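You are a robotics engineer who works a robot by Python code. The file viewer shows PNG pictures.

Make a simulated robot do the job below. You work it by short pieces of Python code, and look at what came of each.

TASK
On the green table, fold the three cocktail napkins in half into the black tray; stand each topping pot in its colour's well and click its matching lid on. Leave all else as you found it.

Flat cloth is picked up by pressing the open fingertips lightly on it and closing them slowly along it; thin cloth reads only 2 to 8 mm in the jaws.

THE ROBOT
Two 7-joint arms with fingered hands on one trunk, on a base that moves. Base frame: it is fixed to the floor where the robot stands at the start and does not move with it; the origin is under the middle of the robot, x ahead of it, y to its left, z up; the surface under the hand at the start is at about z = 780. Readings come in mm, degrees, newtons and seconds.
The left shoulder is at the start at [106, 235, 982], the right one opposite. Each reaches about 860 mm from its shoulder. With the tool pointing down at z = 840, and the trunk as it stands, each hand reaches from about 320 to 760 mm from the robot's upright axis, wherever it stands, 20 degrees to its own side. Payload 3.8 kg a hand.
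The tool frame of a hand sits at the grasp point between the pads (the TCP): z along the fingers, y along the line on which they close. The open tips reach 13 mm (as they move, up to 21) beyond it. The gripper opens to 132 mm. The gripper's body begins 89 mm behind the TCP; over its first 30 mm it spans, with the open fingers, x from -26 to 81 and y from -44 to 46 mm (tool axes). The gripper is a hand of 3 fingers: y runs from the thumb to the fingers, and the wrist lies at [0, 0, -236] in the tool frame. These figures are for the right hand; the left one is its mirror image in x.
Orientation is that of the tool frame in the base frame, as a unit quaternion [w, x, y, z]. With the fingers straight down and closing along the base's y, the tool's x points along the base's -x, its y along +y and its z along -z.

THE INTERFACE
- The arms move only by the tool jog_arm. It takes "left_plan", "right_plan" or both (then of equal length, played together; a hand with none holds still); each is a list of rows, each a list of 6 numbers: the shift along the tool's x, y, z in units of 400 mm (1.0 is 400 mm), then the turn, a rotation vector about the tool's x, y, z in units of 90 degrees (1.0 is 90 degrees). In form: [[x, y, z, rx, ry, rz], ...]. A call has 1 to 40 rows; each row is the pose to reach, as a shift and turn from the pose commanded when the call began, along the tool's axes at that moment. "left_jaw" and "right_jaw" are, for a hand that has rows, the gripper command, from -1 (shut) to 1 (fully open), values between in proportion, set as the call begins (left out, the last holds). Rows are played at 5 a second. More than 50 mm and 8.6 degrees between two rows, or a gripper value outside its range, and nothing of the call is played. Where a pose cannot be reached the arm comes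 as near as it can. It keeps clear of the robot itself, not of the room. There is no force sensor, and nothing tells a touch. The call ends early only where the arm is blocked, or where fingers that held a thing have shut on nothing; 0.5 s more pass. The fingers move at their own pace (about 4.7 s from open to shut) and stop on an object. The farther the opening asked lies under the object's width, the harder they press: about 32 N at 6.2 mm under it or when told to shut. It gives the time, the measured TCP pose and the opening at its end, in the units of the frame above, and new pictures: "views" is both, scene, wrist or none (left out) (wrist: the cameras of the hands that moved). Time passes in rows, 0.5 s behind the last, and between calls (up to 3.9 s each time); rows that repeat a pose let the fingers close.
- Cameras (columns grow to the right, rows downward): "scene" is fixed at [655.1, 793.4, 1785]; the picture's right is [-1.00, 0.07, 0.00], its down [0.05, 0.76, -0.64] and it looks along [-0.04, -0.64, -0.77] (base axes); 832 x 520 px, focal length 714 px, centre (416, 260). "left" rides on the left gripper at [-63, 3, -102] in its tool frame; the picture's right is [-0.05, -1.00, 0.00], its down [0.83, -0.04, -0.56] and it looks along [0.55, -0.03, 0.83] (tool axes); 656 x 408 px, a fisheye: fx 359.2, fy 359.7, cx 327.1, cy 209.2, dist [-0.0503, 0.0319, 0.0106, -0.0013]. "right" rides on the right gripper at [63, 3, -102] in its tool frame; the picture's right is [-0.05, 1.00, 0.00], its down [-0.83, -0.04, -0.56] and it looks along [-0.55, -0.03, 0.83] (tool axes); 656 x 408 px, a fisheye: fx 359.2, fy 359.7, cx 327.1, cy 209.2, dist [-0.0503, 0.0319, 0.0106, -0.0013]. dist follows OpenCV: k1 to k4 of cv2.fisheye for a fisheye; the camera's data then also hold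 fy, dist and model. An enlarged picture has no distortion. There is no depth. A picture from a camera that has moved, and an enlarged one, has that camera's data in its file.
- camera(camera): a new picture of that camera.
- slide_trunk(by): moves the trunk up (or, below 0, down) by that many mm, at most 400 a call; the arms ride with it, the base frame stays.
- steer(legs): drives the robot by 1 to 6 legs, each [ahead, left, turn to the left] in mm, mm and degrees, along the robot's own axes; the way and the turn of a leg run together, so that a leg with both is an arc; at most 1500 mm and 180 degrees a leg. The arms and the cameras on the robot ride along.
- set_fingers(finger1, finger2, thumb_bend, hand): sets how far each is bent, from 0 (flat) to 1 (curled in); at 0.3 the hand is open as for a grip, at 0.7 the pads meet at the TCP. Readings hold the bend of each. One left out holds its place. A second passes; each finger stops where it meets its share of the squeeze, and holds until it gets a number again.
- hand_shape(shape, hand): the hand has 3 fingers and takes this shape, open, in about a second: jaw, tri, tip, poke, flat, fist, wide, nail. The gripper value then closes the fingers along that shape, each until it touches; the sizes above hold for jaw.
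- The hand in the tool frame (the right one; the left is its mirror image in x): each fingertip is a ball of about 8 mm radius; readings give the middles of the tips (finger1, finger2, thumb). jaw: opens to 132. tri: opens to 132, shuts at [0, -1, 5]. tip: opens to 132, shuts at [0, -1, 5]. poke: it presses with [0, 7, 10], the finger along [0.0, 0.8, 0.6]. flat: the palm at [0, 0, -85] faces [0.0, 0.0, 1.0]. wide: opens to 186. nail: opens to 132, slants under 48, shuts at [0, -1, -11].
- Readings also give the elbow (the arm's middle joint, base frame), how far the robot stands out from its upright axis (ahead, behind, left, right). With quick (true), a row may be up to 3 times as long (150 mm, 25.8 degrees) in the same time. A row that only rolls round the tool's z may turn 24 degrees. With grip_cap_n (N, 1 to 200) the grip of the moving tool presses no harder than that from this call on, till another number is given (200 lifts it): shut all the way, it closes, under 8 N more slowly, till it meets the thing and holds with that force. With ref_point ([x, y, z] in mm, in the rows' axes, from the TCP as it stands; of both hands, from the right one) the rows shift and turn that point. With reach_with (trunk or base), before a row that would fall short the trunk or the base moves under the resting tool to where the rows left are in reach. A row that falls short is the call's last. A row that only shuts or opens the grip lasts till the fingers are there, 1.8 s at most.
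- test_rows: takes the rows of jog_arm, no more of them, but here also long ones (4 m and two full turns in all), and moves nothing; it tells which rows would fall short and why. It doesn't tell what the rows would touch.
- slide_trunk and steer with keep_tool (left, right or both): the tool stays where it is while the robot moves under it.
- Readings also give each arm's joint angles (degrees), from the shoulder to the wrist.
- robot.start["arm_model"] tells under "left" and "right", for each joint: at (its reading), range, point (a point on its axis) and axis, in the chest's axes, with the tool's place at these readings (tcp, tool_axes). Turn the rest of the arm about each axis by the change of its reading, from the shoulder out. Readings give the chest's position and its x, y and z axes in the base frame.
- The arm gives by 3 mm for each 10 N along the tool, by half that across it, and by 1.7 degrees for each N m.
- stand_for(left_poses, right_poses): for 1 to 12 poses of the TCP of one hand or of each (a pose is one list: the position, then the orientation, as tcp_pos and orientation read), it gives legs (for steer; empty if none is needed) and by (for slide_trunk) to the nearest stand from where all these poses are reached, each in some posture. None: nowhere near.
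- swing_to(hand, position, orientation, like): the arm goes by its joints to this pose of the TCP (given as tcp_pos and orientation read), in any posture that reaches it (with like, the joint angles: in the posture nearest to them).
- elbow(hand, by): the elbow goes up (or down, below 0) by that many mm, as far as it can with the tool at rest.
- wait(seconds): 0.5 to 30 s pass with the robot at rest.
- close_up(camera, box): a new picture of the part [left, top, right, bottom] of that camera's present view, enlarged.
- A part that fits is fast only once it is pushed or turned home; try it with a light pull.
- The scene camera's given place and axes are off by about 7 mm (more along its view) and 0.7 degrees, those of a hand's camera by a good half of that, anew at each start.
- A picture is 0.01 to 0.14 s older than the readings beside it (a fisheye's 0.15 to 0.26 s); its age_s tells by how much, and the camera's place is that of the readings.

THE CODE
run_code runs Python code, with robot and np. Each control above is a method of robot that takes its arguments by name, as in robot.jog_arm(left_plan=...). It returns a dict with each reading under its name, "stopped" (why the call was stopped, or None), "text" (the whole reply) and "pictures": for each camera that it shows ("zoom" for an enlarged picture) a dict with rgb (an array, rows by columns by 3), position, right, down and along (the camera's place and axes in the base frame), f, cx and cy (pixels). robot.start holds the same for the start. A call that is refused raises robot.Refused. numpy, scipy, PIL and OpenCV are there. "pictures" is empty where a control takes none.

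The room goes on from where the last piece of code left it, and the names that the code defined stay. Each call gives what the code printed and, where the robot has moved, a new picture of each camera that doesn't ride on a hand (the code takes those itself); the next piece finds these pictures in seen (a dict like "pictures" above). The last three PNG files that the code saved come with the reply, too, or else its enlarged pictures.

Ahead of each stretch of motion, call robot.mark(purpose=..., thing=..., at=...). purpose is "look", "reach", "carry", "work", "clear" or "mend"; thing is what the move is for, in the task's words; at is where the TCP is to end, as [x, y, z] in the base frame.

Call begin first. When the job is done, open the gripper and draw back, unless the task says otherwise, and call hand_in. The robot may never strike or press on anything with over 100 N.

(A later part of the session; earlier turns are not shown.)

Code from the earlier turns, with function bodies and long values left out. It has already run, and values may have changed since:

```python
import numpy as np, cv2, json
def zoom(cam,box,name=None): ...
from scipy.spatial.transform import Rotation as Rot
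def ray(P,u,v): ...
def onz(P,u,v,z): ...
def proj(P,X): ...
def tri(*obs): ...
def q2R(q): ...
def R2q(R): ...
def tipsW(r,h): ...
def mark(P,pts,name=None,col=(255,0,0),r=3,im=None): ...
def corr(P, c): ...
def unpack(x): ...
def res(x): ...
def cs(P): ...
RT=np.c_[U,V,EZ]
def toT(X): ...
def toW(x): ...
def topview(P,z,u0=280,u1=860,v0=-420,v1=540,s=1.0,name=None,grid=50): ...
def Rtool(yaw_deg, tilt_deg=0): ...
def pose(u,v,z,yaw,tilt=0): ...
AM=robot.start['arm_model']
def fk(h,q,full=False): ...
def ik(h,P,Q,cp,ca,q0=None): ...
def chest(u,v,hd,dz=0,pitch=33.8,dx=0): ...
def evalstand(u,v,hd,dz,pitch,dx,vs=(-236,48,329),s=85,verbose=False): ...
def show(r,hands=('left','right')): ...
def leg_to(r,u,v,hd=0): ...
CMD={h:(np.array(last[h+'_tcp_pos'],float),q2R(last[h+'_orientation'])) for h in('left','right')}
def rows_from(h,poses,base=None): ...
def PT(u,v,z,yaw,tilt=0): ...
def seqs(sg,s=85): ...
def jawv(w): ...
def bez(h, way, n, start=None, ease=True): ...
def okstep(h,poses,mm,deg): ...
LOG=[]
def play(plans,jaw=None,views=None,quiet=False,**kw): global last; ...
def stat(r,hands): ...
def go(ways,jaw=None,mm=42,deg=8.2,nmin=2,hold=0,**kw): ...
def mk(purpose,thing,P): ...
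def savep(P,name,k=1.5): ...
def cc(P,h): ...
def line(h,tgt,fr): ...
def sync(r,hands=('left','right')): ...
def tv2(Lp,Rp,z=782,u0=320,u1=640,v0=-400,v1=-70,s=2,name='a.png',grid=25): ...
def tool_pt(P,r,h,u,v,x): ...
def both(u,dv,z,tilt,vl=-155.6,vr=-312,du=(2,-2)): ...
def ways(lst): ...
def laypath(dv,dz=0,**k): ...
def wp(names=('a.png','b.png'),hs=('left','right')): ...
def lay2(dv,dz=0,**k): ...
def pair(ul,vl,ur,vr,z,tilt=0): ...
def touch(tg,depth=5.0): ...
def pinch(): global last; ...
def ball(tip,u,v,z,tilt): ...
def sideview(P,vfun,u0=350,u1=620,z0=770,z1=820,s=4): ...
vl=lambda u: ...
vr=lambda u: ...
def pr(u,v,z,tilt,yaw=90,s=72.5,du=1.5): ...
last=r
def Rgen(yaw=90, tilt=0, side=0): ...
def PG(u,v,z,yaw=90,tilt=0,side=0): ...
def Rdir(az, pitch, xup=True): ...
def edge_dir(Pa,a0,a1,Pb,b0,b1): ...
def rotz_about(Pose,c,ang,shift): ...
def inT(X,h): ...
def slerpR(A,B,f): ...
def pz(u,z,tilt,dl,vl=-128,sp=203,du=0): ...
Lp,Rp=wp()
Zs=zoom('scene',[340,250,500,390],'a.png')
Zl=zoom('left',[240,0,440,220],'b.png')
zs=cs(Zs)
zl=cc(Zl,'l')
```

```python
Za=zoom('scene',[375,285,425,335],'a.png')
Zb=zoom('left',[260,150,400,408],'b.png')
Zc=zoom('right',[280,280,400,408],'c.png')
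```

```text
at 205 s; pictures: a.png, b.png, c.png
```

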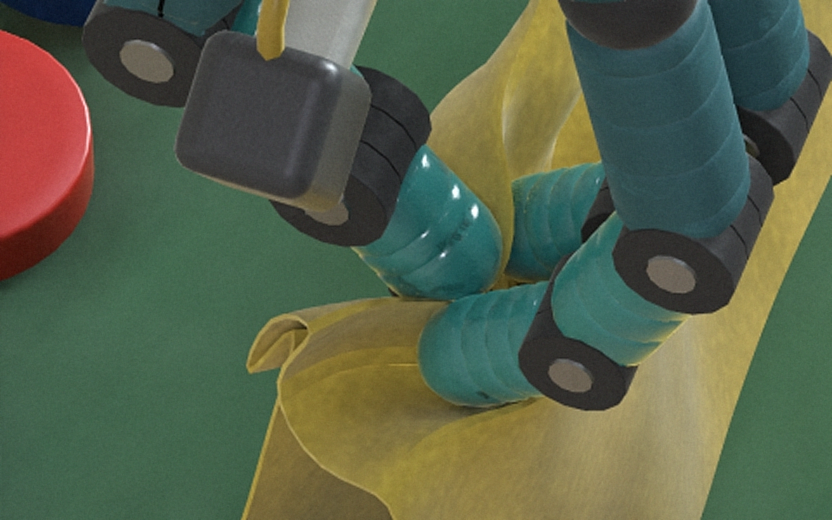

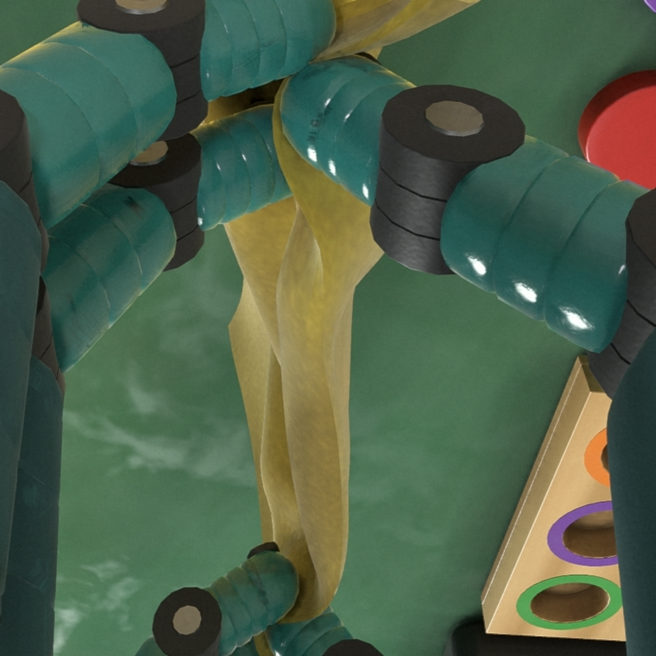

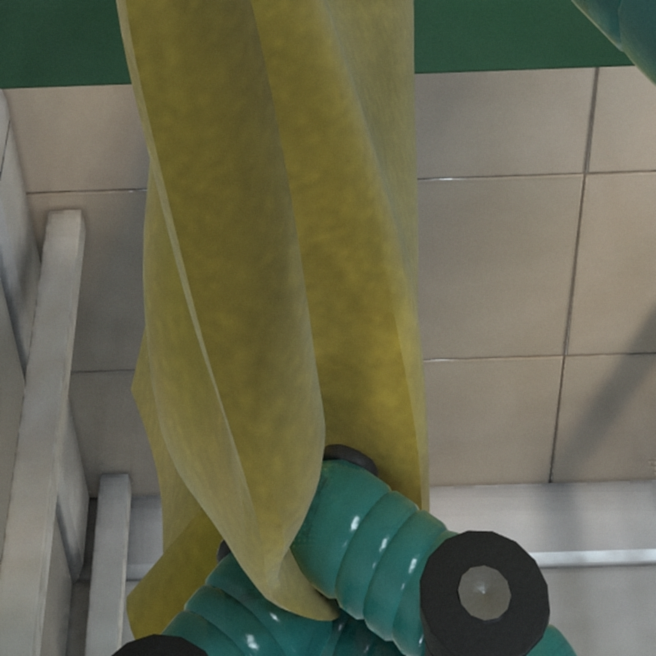

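```python
b=last['left_bend'];print(b,last['right_bend'])
mk('mend','yellow napkin',CMD['left'][0])
r=robot.set_fingers(finger1=0.60,finger2=b[1]+0.012,thumb_bend=b[2]+0.012,hand='left');last=r
print(r['stopped'],r['left_bend'],r['left_fingertips'],r['left_grip_width'])
Lp=robot.camera(camera='left')['pictures']['left'];savep(Lp,'b.png')
Zs=zoom('scene',[340,250,500,390],'a.png')
```

```text
[0.7, 0.7, 0.72] [0.72, 0.72, 0.69]
None [0.6, 0.7, 0.72] [[-11.0, 23.8, 5.5], [12.0, 7.8, 5.6], [0.4, -3.5, 0.7]] 15.8
at 206 s; pictures: scene, b.png, a.png
```

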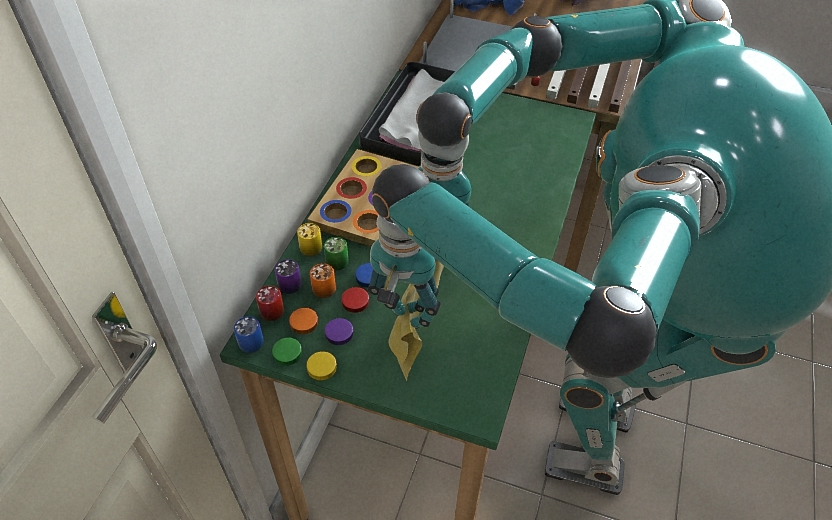

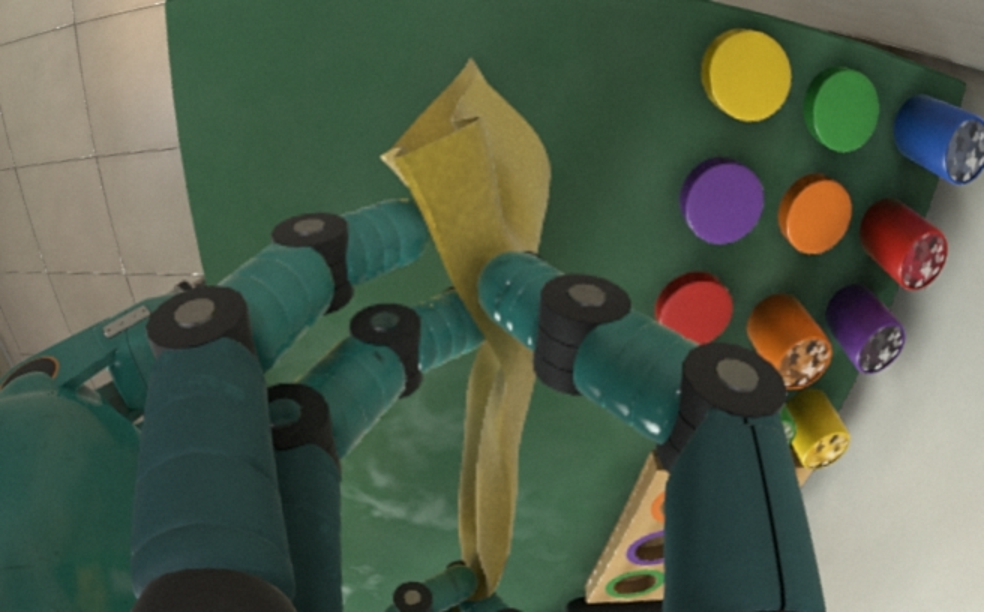

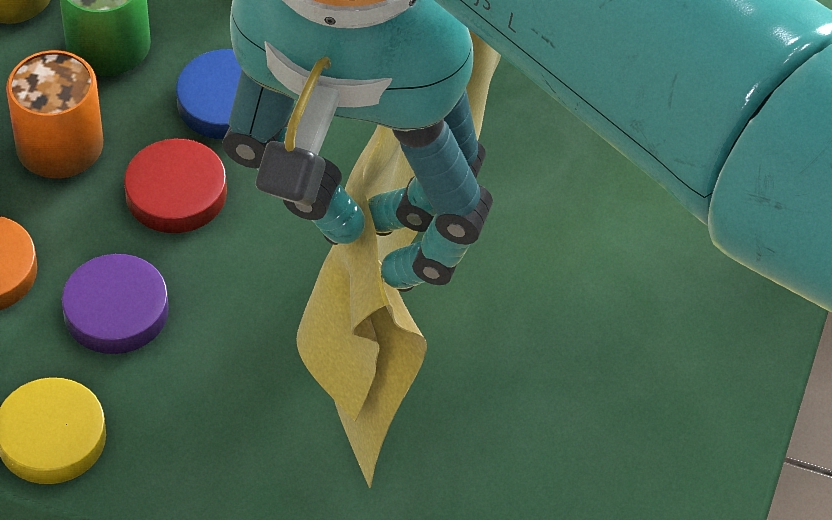

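```python
Zl=zoom('left',[230,20,390,200],'b.png')
Zs2=zoom('scene',[370,300,440,390],'a.png')
Zc=zoom('right',[280,280,400,408],'c.png')
```

```text
at 207 s; pictures: b.png, a.png, c.png
```

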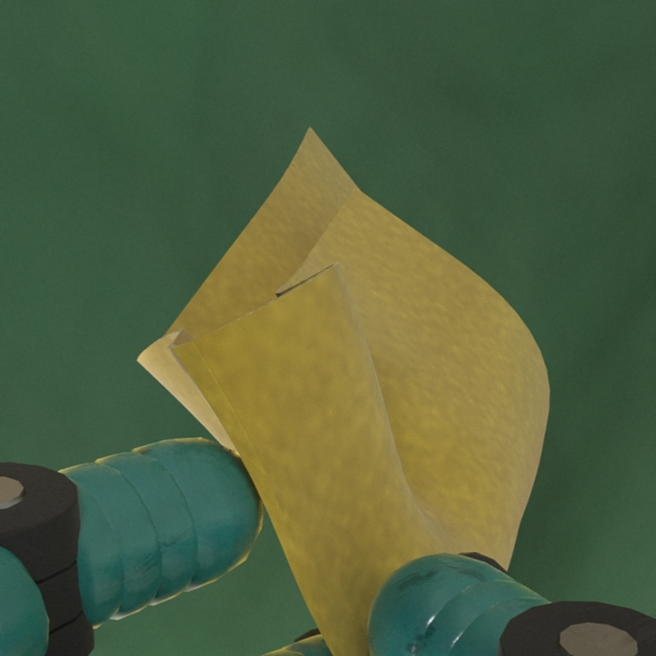

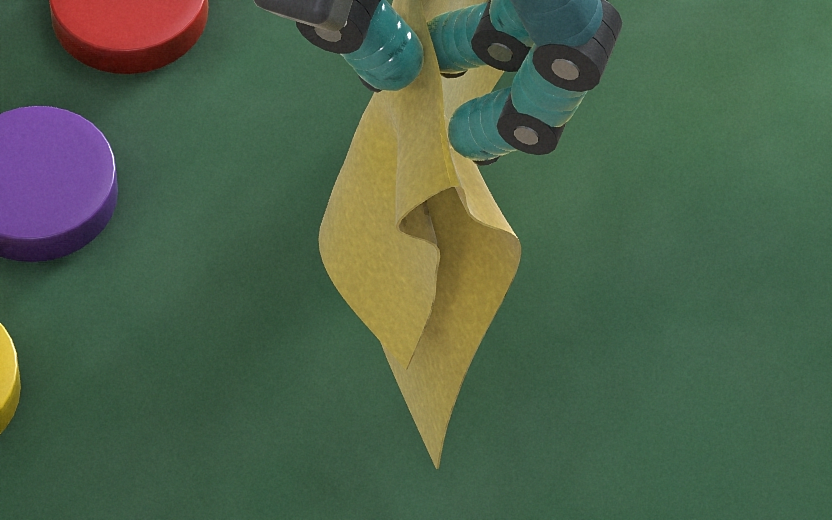

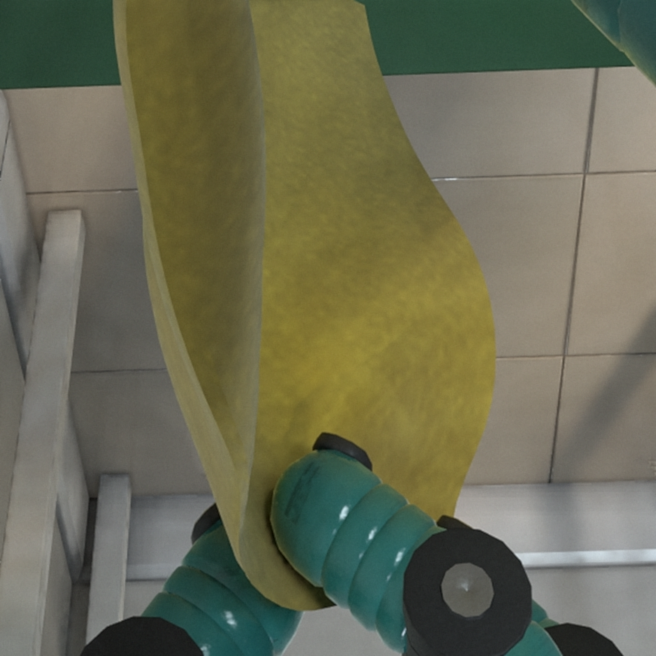

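```python
zs=cs(Zs2);zl=cc(Zl,'l')
pts={}
for n,a,b in [('near',(437,468),(310,128)),('far',(407,369),(357,191)),('apex',(455,187),(173,347)),('farfold',(400,226),(337,264)),('nearbulge',(520,245),(137,359)),('valley',(438,250),(277,293))]:
    X,e=tri((zs,*a),(zl,*b));pts[n]=toT(X);print(n,toT(X),e)
print(np.linalg.norm(pts['near']-pts['far']))
print(toT(tipsW(last,'left')))
```

```text
near [494.7 429.8 799.4] [2.2, 2.2]
far [504.9 425.8 838.5] [2.2, 2.2]
apex [489.8 427.8 933.6] [1.1, 1.1]
farfold [504.3 431.7 914.6] [2.2, 2.2]
nearbulge [477.2 412.3 892. ] [1.5, 1.5]
valley [496.5 423.2 895.7] [1.7, 1.7]
40.56854650519894
[[489.  411.3 938. ]
 [504.9 388.2 938. ]
 [516.3 399.7 942.9]]
at 207 s; pictures: none, as the robot has not moved
```

```python
def curve_match(Pa,pa,Pb,pb,n=200):
    pb=np.array(pb,float);s=np.r_[0,np.cumsum(np.linalg.norm(np.diff(pb,axis=0),axis=1))];t=np.linspace(0,s[-1],n)
    B=np.c_[np.interp(t,s,pb[:,0]),np.interp(t,s,pb[:,1])]
    out=[]
    for a in pa:
        oa,da=ray(Pa,*a);sg=[]
        for b in B:
            ob,db=ray(Pb,*b);nn=np.cross(da,db);sg.append((ob-oa)@nn/np.linalg.norm(nn))
        sg=np.array(sg);ix=[i for i in range(n-1) if sg[i]*sg[i+1]<=0] or [int(np.argmin(abs(sg)))]
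        out.append([(np.round(toT(tri((Pa,*a),(Pb,*B[i]))[0]),0),round(float(sg[i]),1)) for i in ix])
    return out
farhem_s=[(407,369),(382,343),(355,312),(330,275),(319,240)]
farhem_l=[(357,191),(410,224),(470,270),(515,318),(540,358),(549,395),(545,440),(530,505),(512,565)]
for o in curve_match(zs,farhem_s,zl,farhem_l): print('far',o)
for o in curve_match(zs,[(437,468),(420,428),(400,385),(384,347)],zl,[(310,128),(335,160),(362,192)]): print('near',o)
Rp=robot.camera(camera='right')['pictures']['right'];savep(Rp,'a.png')
Zr=zoom('right',[250,20,410,200],'b.png')
Zl3=zoom('left',[270,200,390,408],'c.png')
```

```text
far [(array([634.,  67., 236.]), 1.0)]
far [(array([508., 430., 856.]), -0.1), (array([608., 166., 417.]), 0.9)]
far [(array([517., 426., 861.]), -0.2), (array([585., 253., 577.]), 0.5)]
far [(array([526., 421., 867.]), -0.1), (array([565., 325., 712.]), 0.0)]
far [(array([529., 420., 882.]), -0.1), (array([552., 364., 792.]), 0.2)]
near [(array([495., 430., 799.]), 4.4)]
near [(array([497., 434., 826.]), 2.2)]
near [(array([501., 436., 849.]), -0.0)]
near [(array([507., 431., 856.]), -0.0)]
at 207 s; pictures: a.png, b.png, c.png
```

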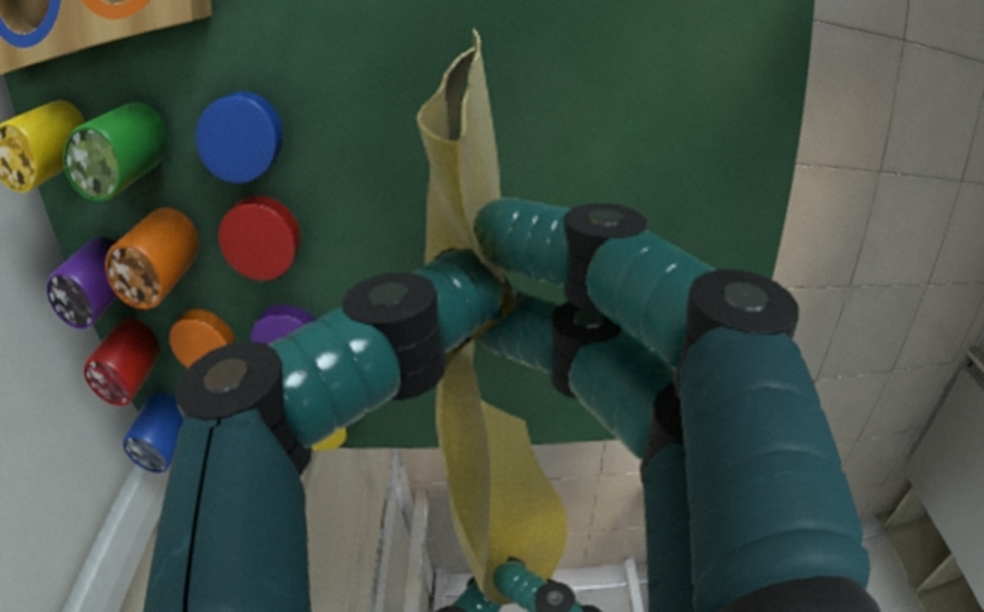

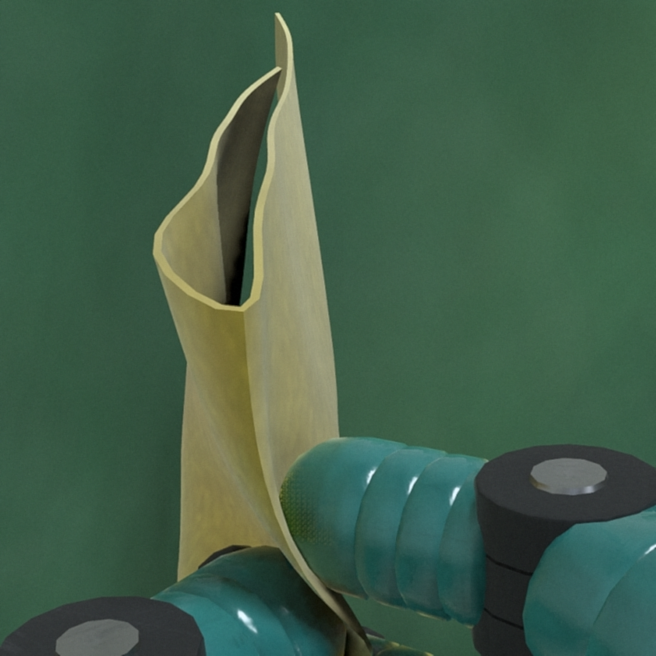

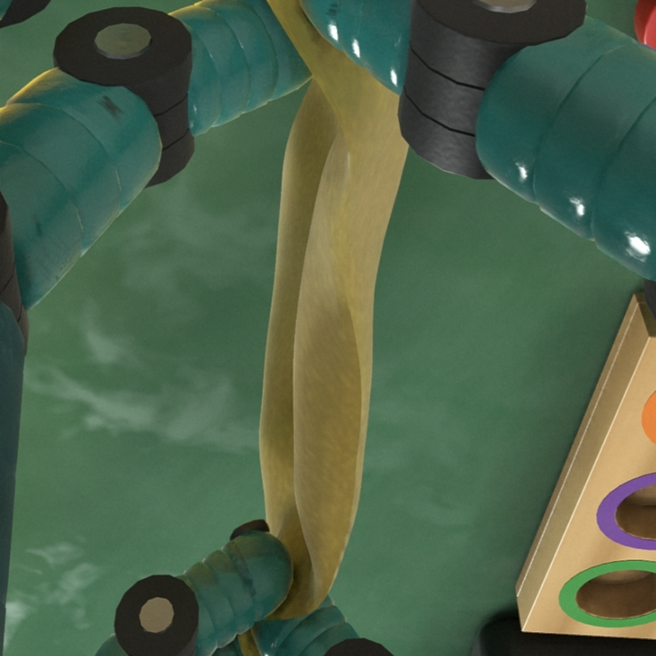

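```python
rp=cc(Rp,'r');zr=cc(Zr,'r')
for n in pts: print(n,np.round(proj(rp,toW(pts[n])[None])[0]*1.5))
for n,p in [('nearR',(279,13)),('farR',(279,68)),('apexR',(248,305)),('foldR',(157,250))]:
    o,d=ray(zr,*p);o=toT(o);d=toT(d)
    print(n,[np.round(o+d*(z-o[2])/d[2]) for z in (950,860,840,820,800)])
Zc=zoom('right',[290,240,390,340],'c.png')
Z2=zoom('scene',[400,230,470,300],'a.png')
```

```text
near [527. 418.]
far [513. 460.]
apex [551. 604.]
farfold [519. 577.]
nearbulge [571. 518.]
valley [533. 538.]
nearR [array([509., 190., 950.]), array([512., 194., 860.]), array([512., 195., 840.]), array([513., 196., 820.]), array([513., 197., 800.])]
farR [array([509., 193., 950.]), array([512., 201., 860.]), array([513., 202., 840.]), array([513., 204., 820.]), array([514., 206., 800.])]
apexR [array([513., 210., 950.]), array([519., 234., 860.]), array([521., 239., 840.]), array([522., 245., 820.]), array([523., 250., 800.])]
foldR [array([520., 206., 950.]), array([533., 225., 860.]), array([536., 229., 840.]), array([539., 234., 820.]), array([541., 238., 800.])]
at 207 s; pictures: c.png, a.png
```

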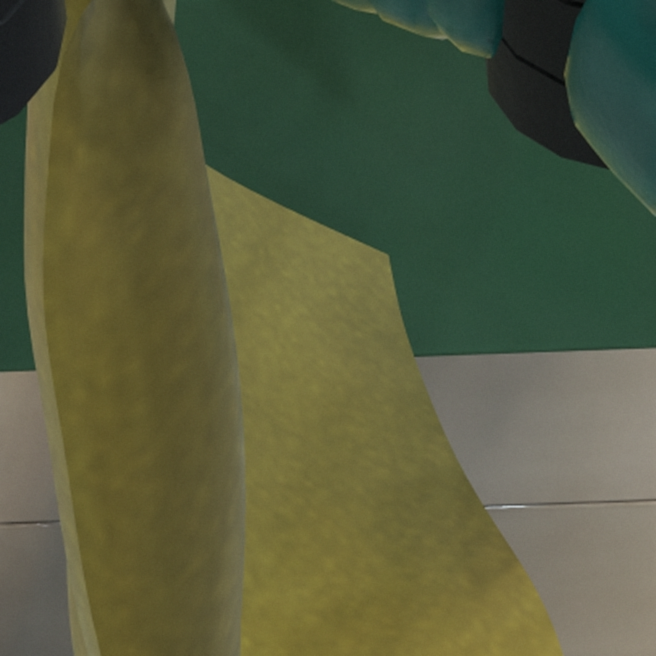

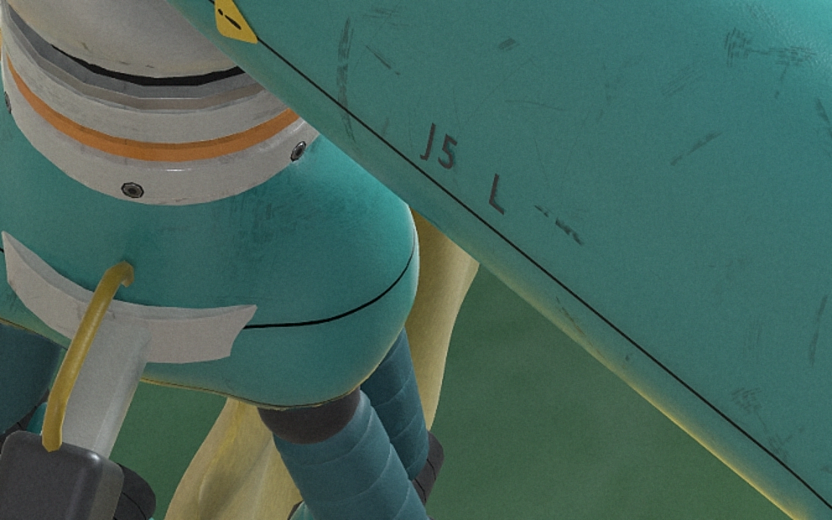

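```python
import linecache
ks=[k for k in linecache.cache if 'site-packages' not in k and 'lib/python' not in k]
print(len(ks),ks[:5],ks[-5:])
print(go.__code__.co_filename)
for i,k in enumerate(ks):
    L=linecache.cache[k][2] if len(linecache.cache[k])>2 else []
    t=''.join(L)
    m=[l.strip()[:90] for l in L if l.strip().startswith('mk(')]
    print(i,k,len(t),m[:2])
```

```text
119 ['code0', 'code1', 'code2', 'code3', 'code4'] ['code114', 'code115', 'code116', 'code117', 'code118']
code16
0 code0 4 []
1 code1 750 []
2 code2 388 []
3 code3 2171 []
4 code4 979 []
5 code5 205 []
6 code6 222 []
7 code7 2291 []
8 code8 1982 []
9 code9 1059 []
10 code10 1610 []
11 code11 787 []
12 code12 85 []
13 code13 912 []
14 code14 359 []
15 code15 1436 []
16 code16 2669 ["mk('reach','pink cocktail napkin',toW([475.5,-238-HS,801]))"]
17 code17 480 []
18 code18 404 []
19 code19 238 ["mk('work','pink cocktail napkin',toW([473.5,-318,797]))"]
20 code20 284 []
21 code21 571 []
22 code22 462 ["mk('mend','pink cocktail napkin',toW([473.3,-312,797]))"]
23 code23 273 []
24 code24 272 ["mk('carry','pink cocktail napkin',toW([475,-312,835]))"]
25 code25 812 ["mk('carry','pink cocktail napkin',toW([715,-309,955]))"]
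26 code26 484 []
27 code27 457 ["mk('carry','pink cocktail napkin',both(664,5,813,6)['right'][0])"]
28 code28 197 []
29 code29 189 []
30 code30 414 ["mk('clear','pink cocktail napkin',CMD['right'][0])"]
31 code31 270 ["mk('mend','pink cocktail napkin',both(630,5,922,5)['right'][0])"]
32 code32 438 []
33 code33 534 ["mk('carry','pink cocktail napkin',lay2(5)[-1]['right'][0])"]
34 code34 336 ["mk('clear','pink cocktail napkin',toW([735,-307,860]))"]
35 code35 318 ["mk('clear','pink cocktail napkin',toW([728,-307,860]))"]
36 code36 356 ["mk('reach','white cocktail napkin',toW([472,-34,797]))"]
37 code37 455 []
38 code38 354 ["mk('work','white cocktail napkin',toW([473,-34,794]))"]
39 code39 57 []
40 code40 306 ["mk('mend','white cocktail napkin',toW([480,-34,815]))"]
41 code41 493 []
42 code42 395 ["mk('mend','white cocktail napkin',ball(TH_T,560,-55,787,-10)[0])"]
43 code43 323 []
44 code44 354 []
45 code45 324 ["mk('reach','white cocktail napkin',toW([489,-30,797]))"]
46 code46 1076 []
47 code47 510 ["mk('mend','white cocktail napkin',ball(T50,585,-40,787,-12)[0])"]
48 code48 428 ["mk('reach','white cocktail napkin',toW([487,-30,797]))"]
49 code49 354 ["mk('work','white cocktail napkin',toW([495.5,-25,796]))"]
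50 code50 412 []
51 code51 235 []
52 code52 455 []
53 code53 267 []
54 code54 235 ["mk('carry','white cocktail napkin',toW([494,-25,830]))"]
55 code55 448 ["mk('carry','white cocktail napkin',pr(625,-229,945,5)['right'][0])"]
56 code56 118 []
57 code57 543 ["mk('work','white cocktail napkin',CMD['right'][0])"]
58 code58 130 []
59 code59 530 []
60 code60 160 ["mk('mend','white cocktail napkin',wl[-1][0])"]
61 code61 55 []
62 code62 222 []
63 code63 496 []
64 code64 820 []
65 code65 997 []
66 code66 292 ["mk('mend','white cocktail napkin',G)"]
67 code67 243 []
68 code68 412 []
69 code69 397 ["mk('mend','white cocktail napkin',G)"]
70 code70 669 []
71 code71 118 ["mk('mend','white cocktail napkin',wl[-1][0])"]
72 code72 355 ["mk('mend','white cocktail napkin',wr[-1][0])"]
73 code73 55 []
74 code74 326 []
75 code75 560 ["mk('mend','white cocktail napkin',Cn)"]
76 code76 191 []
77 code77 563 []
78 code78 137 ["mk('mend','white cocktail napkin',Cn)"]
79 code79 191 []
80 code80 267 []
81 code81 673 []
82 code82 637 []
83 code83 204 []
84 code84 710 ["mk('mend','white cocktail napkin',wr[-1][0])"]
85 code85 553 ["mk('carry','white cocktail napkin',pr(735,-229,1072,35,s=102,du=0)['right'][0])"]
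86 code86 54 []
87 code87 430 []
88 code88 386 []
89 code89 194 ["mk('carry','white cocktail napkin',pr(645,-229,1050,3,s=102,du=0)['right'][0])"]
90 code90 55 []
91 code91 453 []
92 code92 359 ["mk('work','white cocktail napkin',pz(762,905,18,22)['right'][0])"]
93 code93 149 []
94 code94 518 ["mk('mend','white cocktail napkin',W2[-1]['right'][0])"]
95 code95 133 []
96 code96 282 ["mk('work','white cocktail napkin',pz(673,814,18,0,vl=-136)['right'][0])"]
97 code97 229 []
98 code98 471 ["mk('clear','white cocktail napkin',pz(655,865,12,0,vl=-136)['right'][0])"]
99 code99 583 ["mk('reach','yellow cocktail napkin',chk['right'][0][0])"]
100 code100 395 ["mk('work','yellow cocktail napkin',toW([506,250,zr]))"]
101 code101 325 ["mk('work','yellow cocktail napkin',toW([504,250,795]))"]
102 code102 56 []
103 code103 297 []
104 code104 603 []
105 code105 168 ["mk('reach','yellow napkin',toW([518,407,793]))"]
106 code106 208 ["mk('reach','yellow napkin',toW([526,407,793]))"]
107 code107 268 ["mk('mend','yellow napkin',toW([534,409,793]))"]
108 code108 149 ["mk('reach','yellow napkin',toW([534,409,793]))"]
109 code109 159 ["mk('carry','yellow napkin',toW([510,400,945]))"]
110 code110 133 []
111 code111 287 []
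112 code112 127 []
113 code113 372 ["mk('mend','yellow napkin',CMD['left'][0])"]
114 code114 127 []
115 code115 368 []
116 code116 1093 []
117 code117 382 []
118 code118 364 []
at 207 s; pictures: none, as the robot has not moved
```

```python
for e in LOG:
    if 100<e['t']<192:
        def d(h):
            R=RT.T@q2R(e[h+'_orientation']);z=R[:,2]
            return f"{np.round(toT(e[h+'_tcp_pos']))} az{np.degrees(np.arctan2(z[1],z[0])):.0f} p{np.degrees(np.arcsin(-z[2])):.0f} x{np.round(R[:,0],1)} w{e[h+'_grip_width']} q{np.round(e[h+'_joint angles']).astype(int)}"
        print(e['t'],'L',d('left'));print('      R',d('right'))
print(AM['left']['range'],AM['right']['range'])
```

```text
106.4 L [521.  10. 875.] az-90 p30 x[-0.  -0.5  0.9] w43.8 q[ 96  79 -85 127 -47  20  29]
      R [ 521. -150. 1064.] az-0 p50 x[-0. -1.  0.] w6.6 q[ 125   68  -52  144   88 -106  -79]
110.8 L [565. -71. 877.] az-45 p15 x[ 0.2 -0.2  1. ] w43.9 q[ 115   47 -116  137  -22  -70   28]
      R [ 588. -133. 1064.] az-30 p50 x[-0.5 -0.9  0. ] w6.6 q[ 146   56  -85  122   89 -104  -58]
113.3 L [ 602. -109.  885.] az-45 p15 x[ 0.2 -0.2  1. ] w43.9 q[ 118   43 -113  128  -16  -64   30]
      R [ 588. -133. 1064.] az-30 p50 x[-0.5 -0.9  0. ] w6.6 q[ 146   56  -85  122   89 -104  -58]
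117.2 L [ 602. -108.  885.] az-45 p15 x[ 0.2 -0.2  1. ] w0.0 q[ 118   43 -113  128  -17  -64   30]
      R [ 588. -133. 1064.] az-30 p50 x[-0.5 -0.9  0. ] w6.6 q[ 146   56  -85  122   89 -104  -58]
122.8 L [ 559.  -20. 1114.] az-0 p45 x[-0. -1. -0.] w0.0 q[160  49 -88 122  89 -86 -74]
      R [ 547. -169.  984.] az1 p65 x[ 0. -1. -0.] w6.6 q[133  78 -81 138  90 -83 -90]
130.9 L [ 559.  -20. 1114.] az0 p45 x[-0. -1. -0.] w0.0 q[160  49 -88 122  89 -86 -74]
      R [ 511. -165.  884.] az70 p20 x[-0.1 -0.3 -0.9] w43.1 q[  15   58    6  133  103  -48 -133]
135.7 L [ 515.  -20. 1114.] az-80 p45 x[-1.  -0.2 -0. ] w0.0 q[ 113   68  -44  122  112  -67 -172]
      R [ 589. -117.  966.] az115 p15 x[ 0.1 -0.2 -1. ] w43.1 q[  67   47  -15   85  129  -94 -157]
138.1 L [ 515.  -20. 1114.] az-80 p45 x[-1.  -0.2 -0. ] w0.0 q[ 113   68  -44  122  112  -67 -172]
      R [555. -87. 966.] az130 p15 x[ 0.2 -0.2 -1. ] w43.1 q[  73   41  -20   81  131 -104 -159]
139.6 L [ 515.  -21. 1115.] az-80 p45 x[-1.  -0.2 -0. ] w0.0 q[ 113   68  -44  122  112  -67 -172]
      R [534. -62. 957.] az130 p15 x[ 0.2 -0.2 -1. ] w43.1 q[  71   40  -22   87  130  -99 -157]
143.6 L [ 515.  -21. 1114.] az-80 p45 x[-1.  -0.2 -0. ] w0.0 q[ 113   68  -44  122  112  -67 -172]
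      R [534. -62. 957.] az130 p15 x[ 0.2 -0.2 -1. ] w0.0 q[  71   40  -22   87  130  -99 -157]
149.5 L [ 575.  -65. 1074.] az-0 p55 x[-0. -1.  0.] w0.0 q[140  39 -71 110  84 -99 -79]
      R [ 577. -252. 1075.] az0 p55 x[ 0. -1.  0.] w0.0 q[  98   83  -28  133   88 -104 -109]
153.8 L [ 734. -127. 1071.] az-0 p55 x[-0. -1.  0.] w0.0 q[ 138   24  -77   66   77  -87 -107]
      R [ 737. -330. 1071.] az1 p55 x[ 0. -1. -0.] w0.0 q[  96   77  -34   99   74  -94 -140]
159.4 L [ 645. -127. 1052.] az-2 p87 x[-0. -1.  0.] w0.0 q[ 136   18  -69   52   99 -104 -114]
      R [ 647. -330. 1051.] az-4 p87 x[ 0. -1.  0.] w0.0 q[ 112   78  -54   89   99 -112 -140]
165.1 L [ 762. -128.  886.] az-1 p72 x[-0. -1.  0.] w0.0 q[ 122   12  -78   44   79  -80 -121]
      R [ 762. -329.  907.] az-0 p72 x[ 0. -1.  0.] w0.0 q[  98   72  -60   85   81  -82 -144]
169.3 L [ 551. -128.  998.] az0 p70 x[-0. -1. -0.] w0.0 q[134  26 -72  97  89 -96 -80]
      R [ 551. -329. 1023.] az-0 p70 x[-0. -1.  0.] w0.0 q[ 102  104  -48  128  102  -88 -126]
173.8 L [ 766. -128.  894.] az0 p72 x[-0. -1. -0.] w0.0 q[ 124   11  -80   41   82  -80 -123]
      R [ 766. -328.  917.] az1 p72 x[ 0. -1. -0.] w0.0 q[ 100   72  -60   83   82  -83 -145]
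175.8 L [ 769. -129.  919.] az-0 p70 x[-0. -1. -0.] w0.0 q[ 126   12  -79   43   81  -81 -122]
      R [ 769. -327.  955.] az-1 p70 x[ 0. -1.  0.] w0.0 q[ 103   72  -59   83   82  -85 -145]
180.3 L [ 680. -136.  814.] az0 p72 x[-0. -1. -0.] w0.0 q[117  17 -84  70  75 -78 -99]
      R [ 670. -338.  814.] az-0 p72 x[ 0. -1.  0.] w0.0 q[  84   84  -62  109   75  -69 -131]
182.5 L [ 646. -130.  878.] az-0 p78 x[-0. -1. -0.] w25.1 q[121  21 -79  76  84 -85 -99]
      R [ 642. -329.  878.] az-0 p78 x[ 0. -1.  0.] w25.4 q[  90   86  -58  111   86  -81 -132]
187.2 L [463. 406. 817.] az-2 p84 x[-0. -1.  0.] w30.0 q[  92  121  -88  132   90  -57 -146]
      R [461. 251. 818.] az-3 p84 x[-0. -1.  0.] w29.6 q[118 -10 -73  64  78 -91 -82]
188.7 L [468. 407. 799.] az-1 p84 x[-0. -1.  0.] w30.2 q[  90  118  -89  131   88  -55 -144]
      R [462. 250. 799.] az-1 p84 x[-0. -1.  0.] w29.4 q[116 -10 -74  63  76 -89 -82]
189.4 L [468. 407. 799.] az-1 p84 x[-0. -1.  0.] w29.3 q[  90  118  -89  131   88  -55 -144]
      R [462. 250. 799.] az-1 p84 x[-0. -1.  0.] w28.7 q[116 -10 -74  63  76 -89 -83]
191.7 L [511. 407. 800.] az2 p84 x[ 0. -1. -0.] w28.1 q[  91  111  -86  123   90  -59 -145]
      R [503. 251. 800.] az4 p85 x[ 0. -1. -0.] w29.9 q[117 -10 -75  54  78 -87 -91]
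[[-66.0, 170.0], [-23.0, 147.0], [-147.0, 147.0], [2.0, 144.0], [-164.0, 164.0], [-115.0, 115.0], [-172.0, 172.0]] [[-66.0, 170.0], [-23.0, 147.0], [-147.0, 147.0], [2.0, 144.0], [-164.0, 164.0], [-115.0, 115.0], [-172.0, 172.0]]
at 207 s; pictures: none, as the robot has not moved
```

```python
def rigid(Cw,Rw,n,half=(77.5,75),yo=(0,0),C0=None,R0=None,yo0=(0,0)):
    C0=(CMD['left'][0]+CMD['right'][0])/2 if C0 is None else C0
    R0=slerpR(CMD['left'][1],CMD['right'][1],.5) if R0 is None else R0
    p=bez('left',list(zip([toW(c) for c in Cw],Rw)),n,start=(C0,R0))
    out={'left':[],'right':[]}
    for i,(c,R) in enumerate(p):
        f=(i+1)/n;hf=half[0]+(half[1]-half[0])*min(1,f*3)
        for h,sg,k in (('left',-1,0),('right',1,1)):
            y=yo0[k]+(yo[k]-yo0[k])*f
            out[h].append((c+sg*hf*R[:,0],Rot.from_rotvec(R[:,0]*np.radians(y)).as_matrix()@R))
    return out
R0=CMD['left'][1]
for C,az,p,yo in [((600,-140,1030),-20,30,(-12,8)),((610,-120,1035),-15,30,(-12,8)),((620,-120,1035),-15,35,(-12,8)),((620,-100,1030),-10,35,(-15,10))]:
    RE=Rdir(az,p,True)
    pl=rigid([(520,230,975),(560,20,1010),C],[slerpR(R0,RE,.15),slerpR(R0,RE,.6),RE],24,yo=yo)
    ok=[okstep(h,pl[h],45,8.4) for h in pl]
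    t=robot.test_rows(left_plan=rows_from('left',pl['left']),right_plan=rows_from('right',pl['right']))
    print(C,az,p,ok,toT(pl['left'][-1][0]),toT(pl['right'][-1][0]),t['text'][:600]);print()
```

```text
(600, -140, 1030) -20 30 [True, True] [ 564.8 -127.2  965. ] [ 635.2 -152.8 1095. ] every row is in reach
left fingertips at the last pose, as now bent (base frame): [[450.0, -350.0, 954.0], [472.0, -348.0, 973.0], [475.0, -334.0, 963.0]]
right fingertips at the last pose, as now bent (base frame): [[531.0, -395.0, 1103.0], [524.0, -386.0, 1082.0], [531.0, -382.0, 1095.0]]

(610, -120, 1035) -15 30 [True, True] [ 573.8 -110.3  970. ] [ 646.2 -129.7 1100. ] left hand would fall short: row 18, 19, 20, 21, 22, 23, 24 (row 18: joint 2 at its end (1 is at the shoulder); short by 5.0 mm and 1.0 degrees; the last pose is in reach with the trunk moved by 50.0 mm; with reach_with the robot looks for a place from which the rows are in reach)
left fingertips at the last pose, as now bent (base frame): [[467.0, -339.0, 959.0], [488.0, -336.0, 978.0], [490.0, -322.0, 968.0]]
right fingertips at the last pose, as now bent (base frame): [[551.0, -378.0, 1108.0], [543.0, -369.0, 1087.0], [549.0, -364.0, 1100.0]]

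(620, -120, 1035) -15 35 [True, True] [ 578.4 -108.9  973.6] [ 661.6 -131.1 1096.4] every row is in reach
left fingertips at the last pose, as now bent (base frame): [[471.0, -339.0, 963.0], [493.0, -337.0, 981.0], [495.0, -322.0, 972.0]]
right fingertips at the last pose, as now bent (base frame): [[566.0, -386.0, 1104.0], [556.0, -376.0, 1084.0], [563.0, -372.0, 1097.0]]

(620, -100, 1030) -10 35 [True, True] [577.6 -92.5 968.6] [ 662.4 -107.5 1091.4] every row is in reach
left fingertips at the last pose, as now bent (base frame): [[477.0, -325.0, 959.0], [500.0, -321.0, 976.0], [500.0, -307.0, 967.0]]
right fingertips at the last pose, as now bent (base frame): [[576.0, -364.0, 1099.0], [566.0, -355.0, 1079.0], [572.0, -350.0, 1092.0]]
at 207 s; pictures: scene
```

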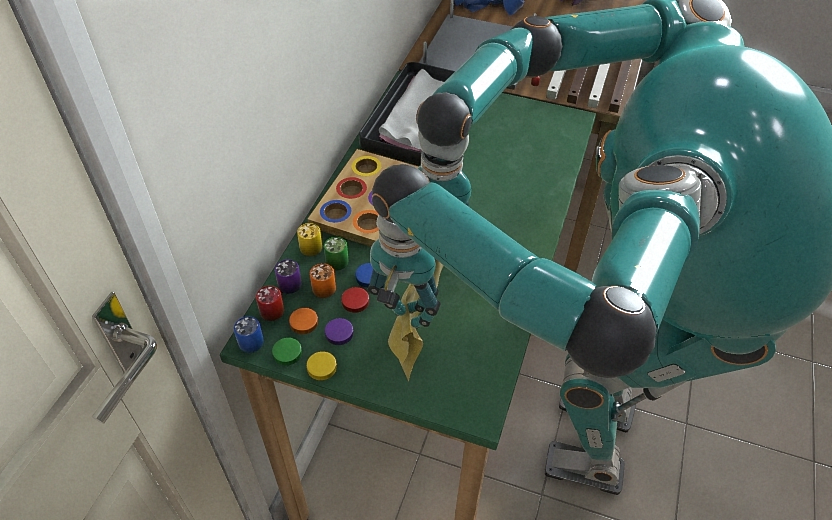

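```python
RE=Rdir(-20,32,True)
pl=rigid([(520,230,985),(555,20,1018),(600,-140,1037)],[slerpR(R0,RE,.15),slerpR(R0,RE,.6),RE],24,yo=(-12,8))
t=robot.test_rows(left_plan=rows_from('left',pl['left']),right_plan=rows_from('right',pl['right']));print(t['text'][:100])
if t['text'].startswith('every'):
    mk('mend','yellow napkin',pl['left'][-1][0])
    r=play({h:p+[p[-1]] for h,p in pl.items()});print(toT(r['left_elbow']),toT(r['right_elbow']))
    Lp,Rp=wp()
```

```text
every row is in reach
left fingertips at the last pose, as now bent (base frame): [[449.0, -348.0, 9
t212.8 left T [ 562.9 -126.   972.2] err [ 0.2  0.4 -1.2] ang [-0.2 -0.1  0.1] w 16.3 tips [[-11.0, 23.8, 5.5], [12.0, 7.8, 5.6], [0.3, -4.7, 1.3]] q [88.1, 23.5, -51.2, 132.6, 21.0, -100.9, -21.3]
t212.8 right T [ 638.6 -152.5 1099.3] err [ 1.3  1.1 -1.3] ang [ 0.   0.2 -0.2] w 4.9 tips [[11.7, 3.6, 2.7], [-11.4, 3.8, 3.9], [-0.4, -3.3, -0.6]] q [147.4, 67.2, -90.9, 132.5, 64.8, -93.2, -158.6]
[494.2 228.8 948.1] [ 420.4 -410.4 1271.1]
at 213 s; pictures: scene, a.png, b.png
```

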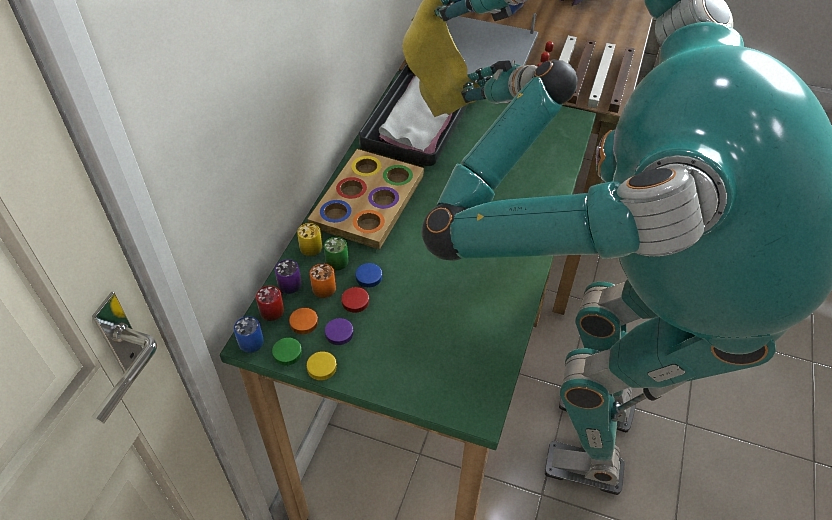

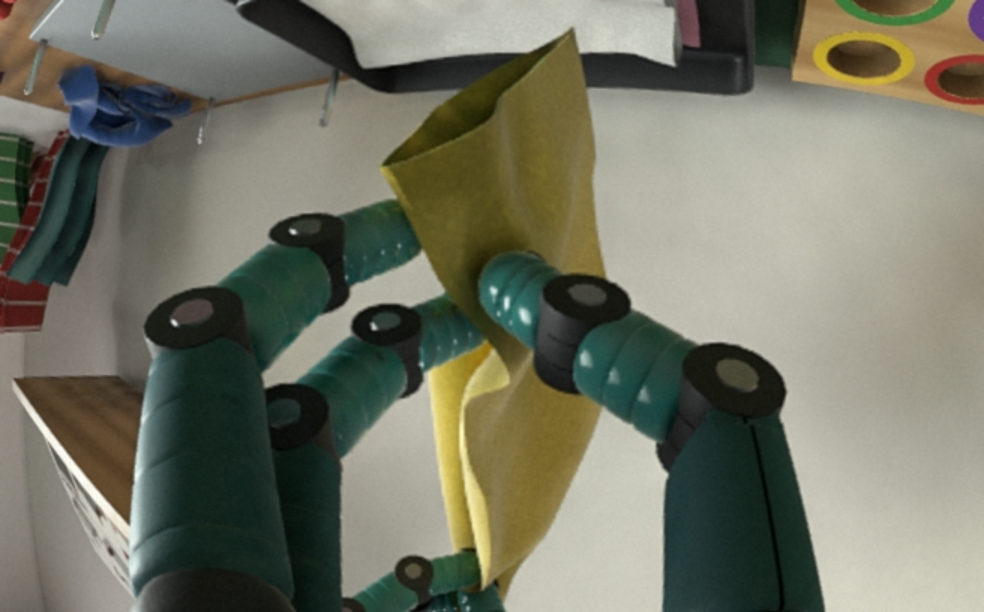

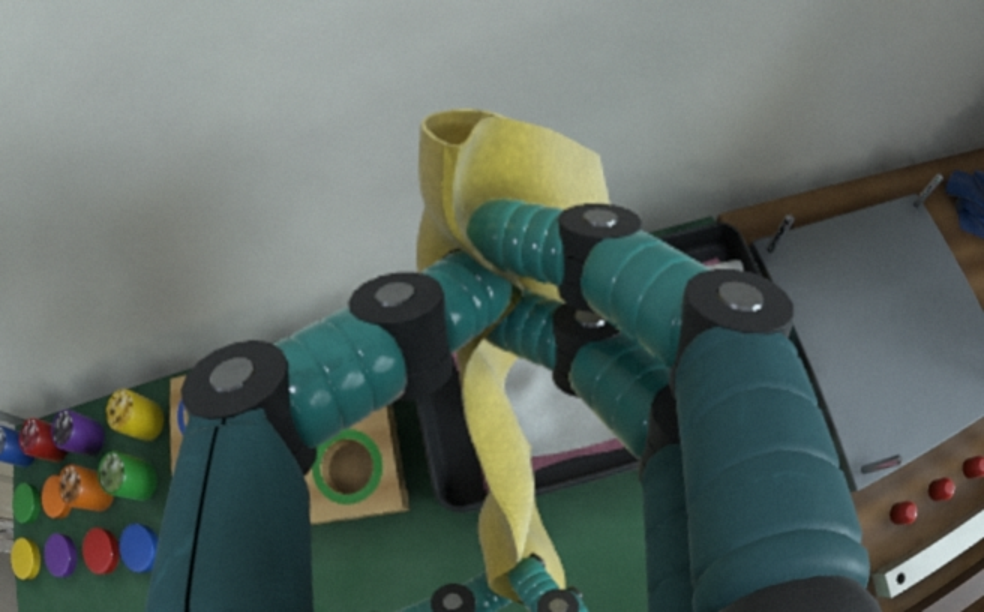

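```python
SP1=zoom('scene',[220,210,400,390]);SP2=zoom('scene',[225,215,355,360]);SP3=zoom('scene',[260,255,395,385]);SP4=zoom('scene',[300,140,430,250])
FL,FR=Lp,Rp
Zs=zoom('scene',[380,0,500,130],'a.png');Zl=zoom('left',[240,0,420,180],'b.png');Zr=zoom('right',[260,50,420,200],'c.png')
```

```text
at 213 s; pictures: a.png, b.png, c.png
```

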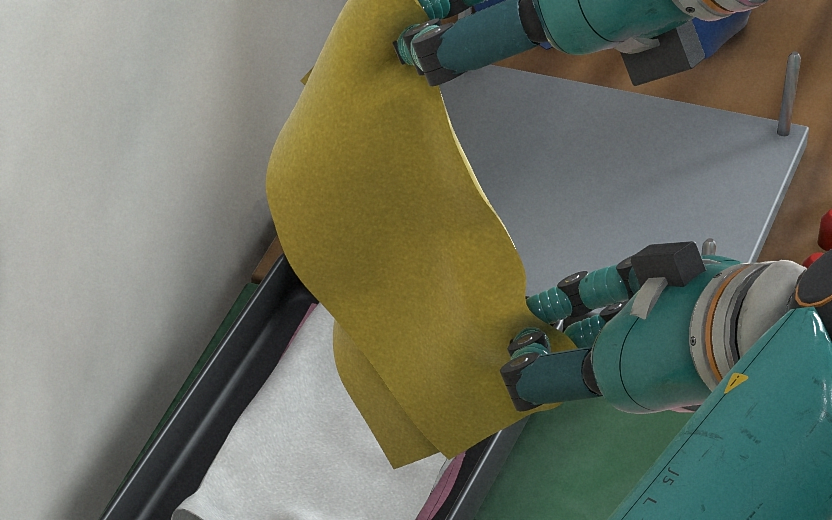

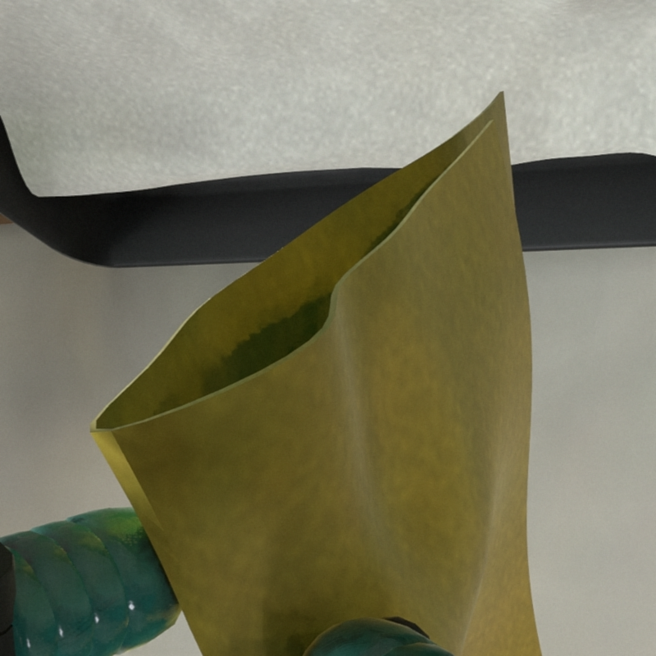

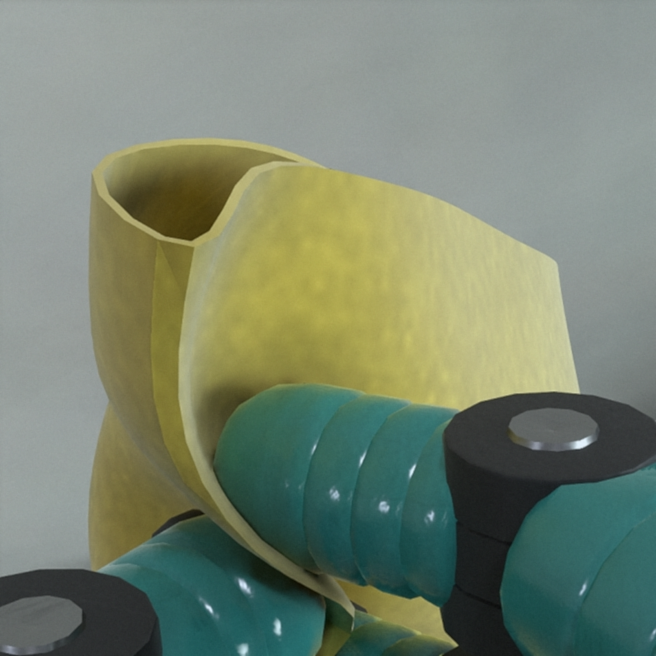

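```python
zs=cs(Zs);zl=cc(Zl,'l')
for n,a,b in [('near',(394,468),(502,92)),('far',(449,459),(492,121))]:
    X,e=tri((zs,*a),(zl,*b));pts[n]=toT(X);print(n,toT(X),e,inT(X,'left'))
print(np.linalg.norm(pts['near']-pts['far']))
mk('mend','yellow napkin',CMD['left'][0])
r=play({'left':[CMD['left']]*5},jaw={'left':44})
Lp=robot.camera(camera='left')['pictures']['left'];savep(Lp,'b.png')
Zs=zoom('scene',[380,0,500,130],'a.png');Rp=robot.camera(camera='right')['pictures']['right'];savep(Rp,'c.png')
```

```text
near [ 641.1 -148.3  857.4] [0.7, 0.7] [-54.3 -32.6 125.6]
far [ 608.  -134.5  882.2] [0.7, 0.7] [-52.3 -25.2  82.7]
43.544236729800424
t214.9 left T [ 562.9 -126.1  972.2] err [ 0.3  0.3 -1.2] ang [-0.1 -0.2 -0. ] w 44.6 tips [[-12.0, 30.3, 5.2], [11.9, 30.2, 5.5], [0.5, -30.3, 4.4]] q [88.1, 23.6, -51.2, 132.6, 21.1, -100.9, -21.4]
at 216 s; pictures: scene, b.png, a.png, c.png
```

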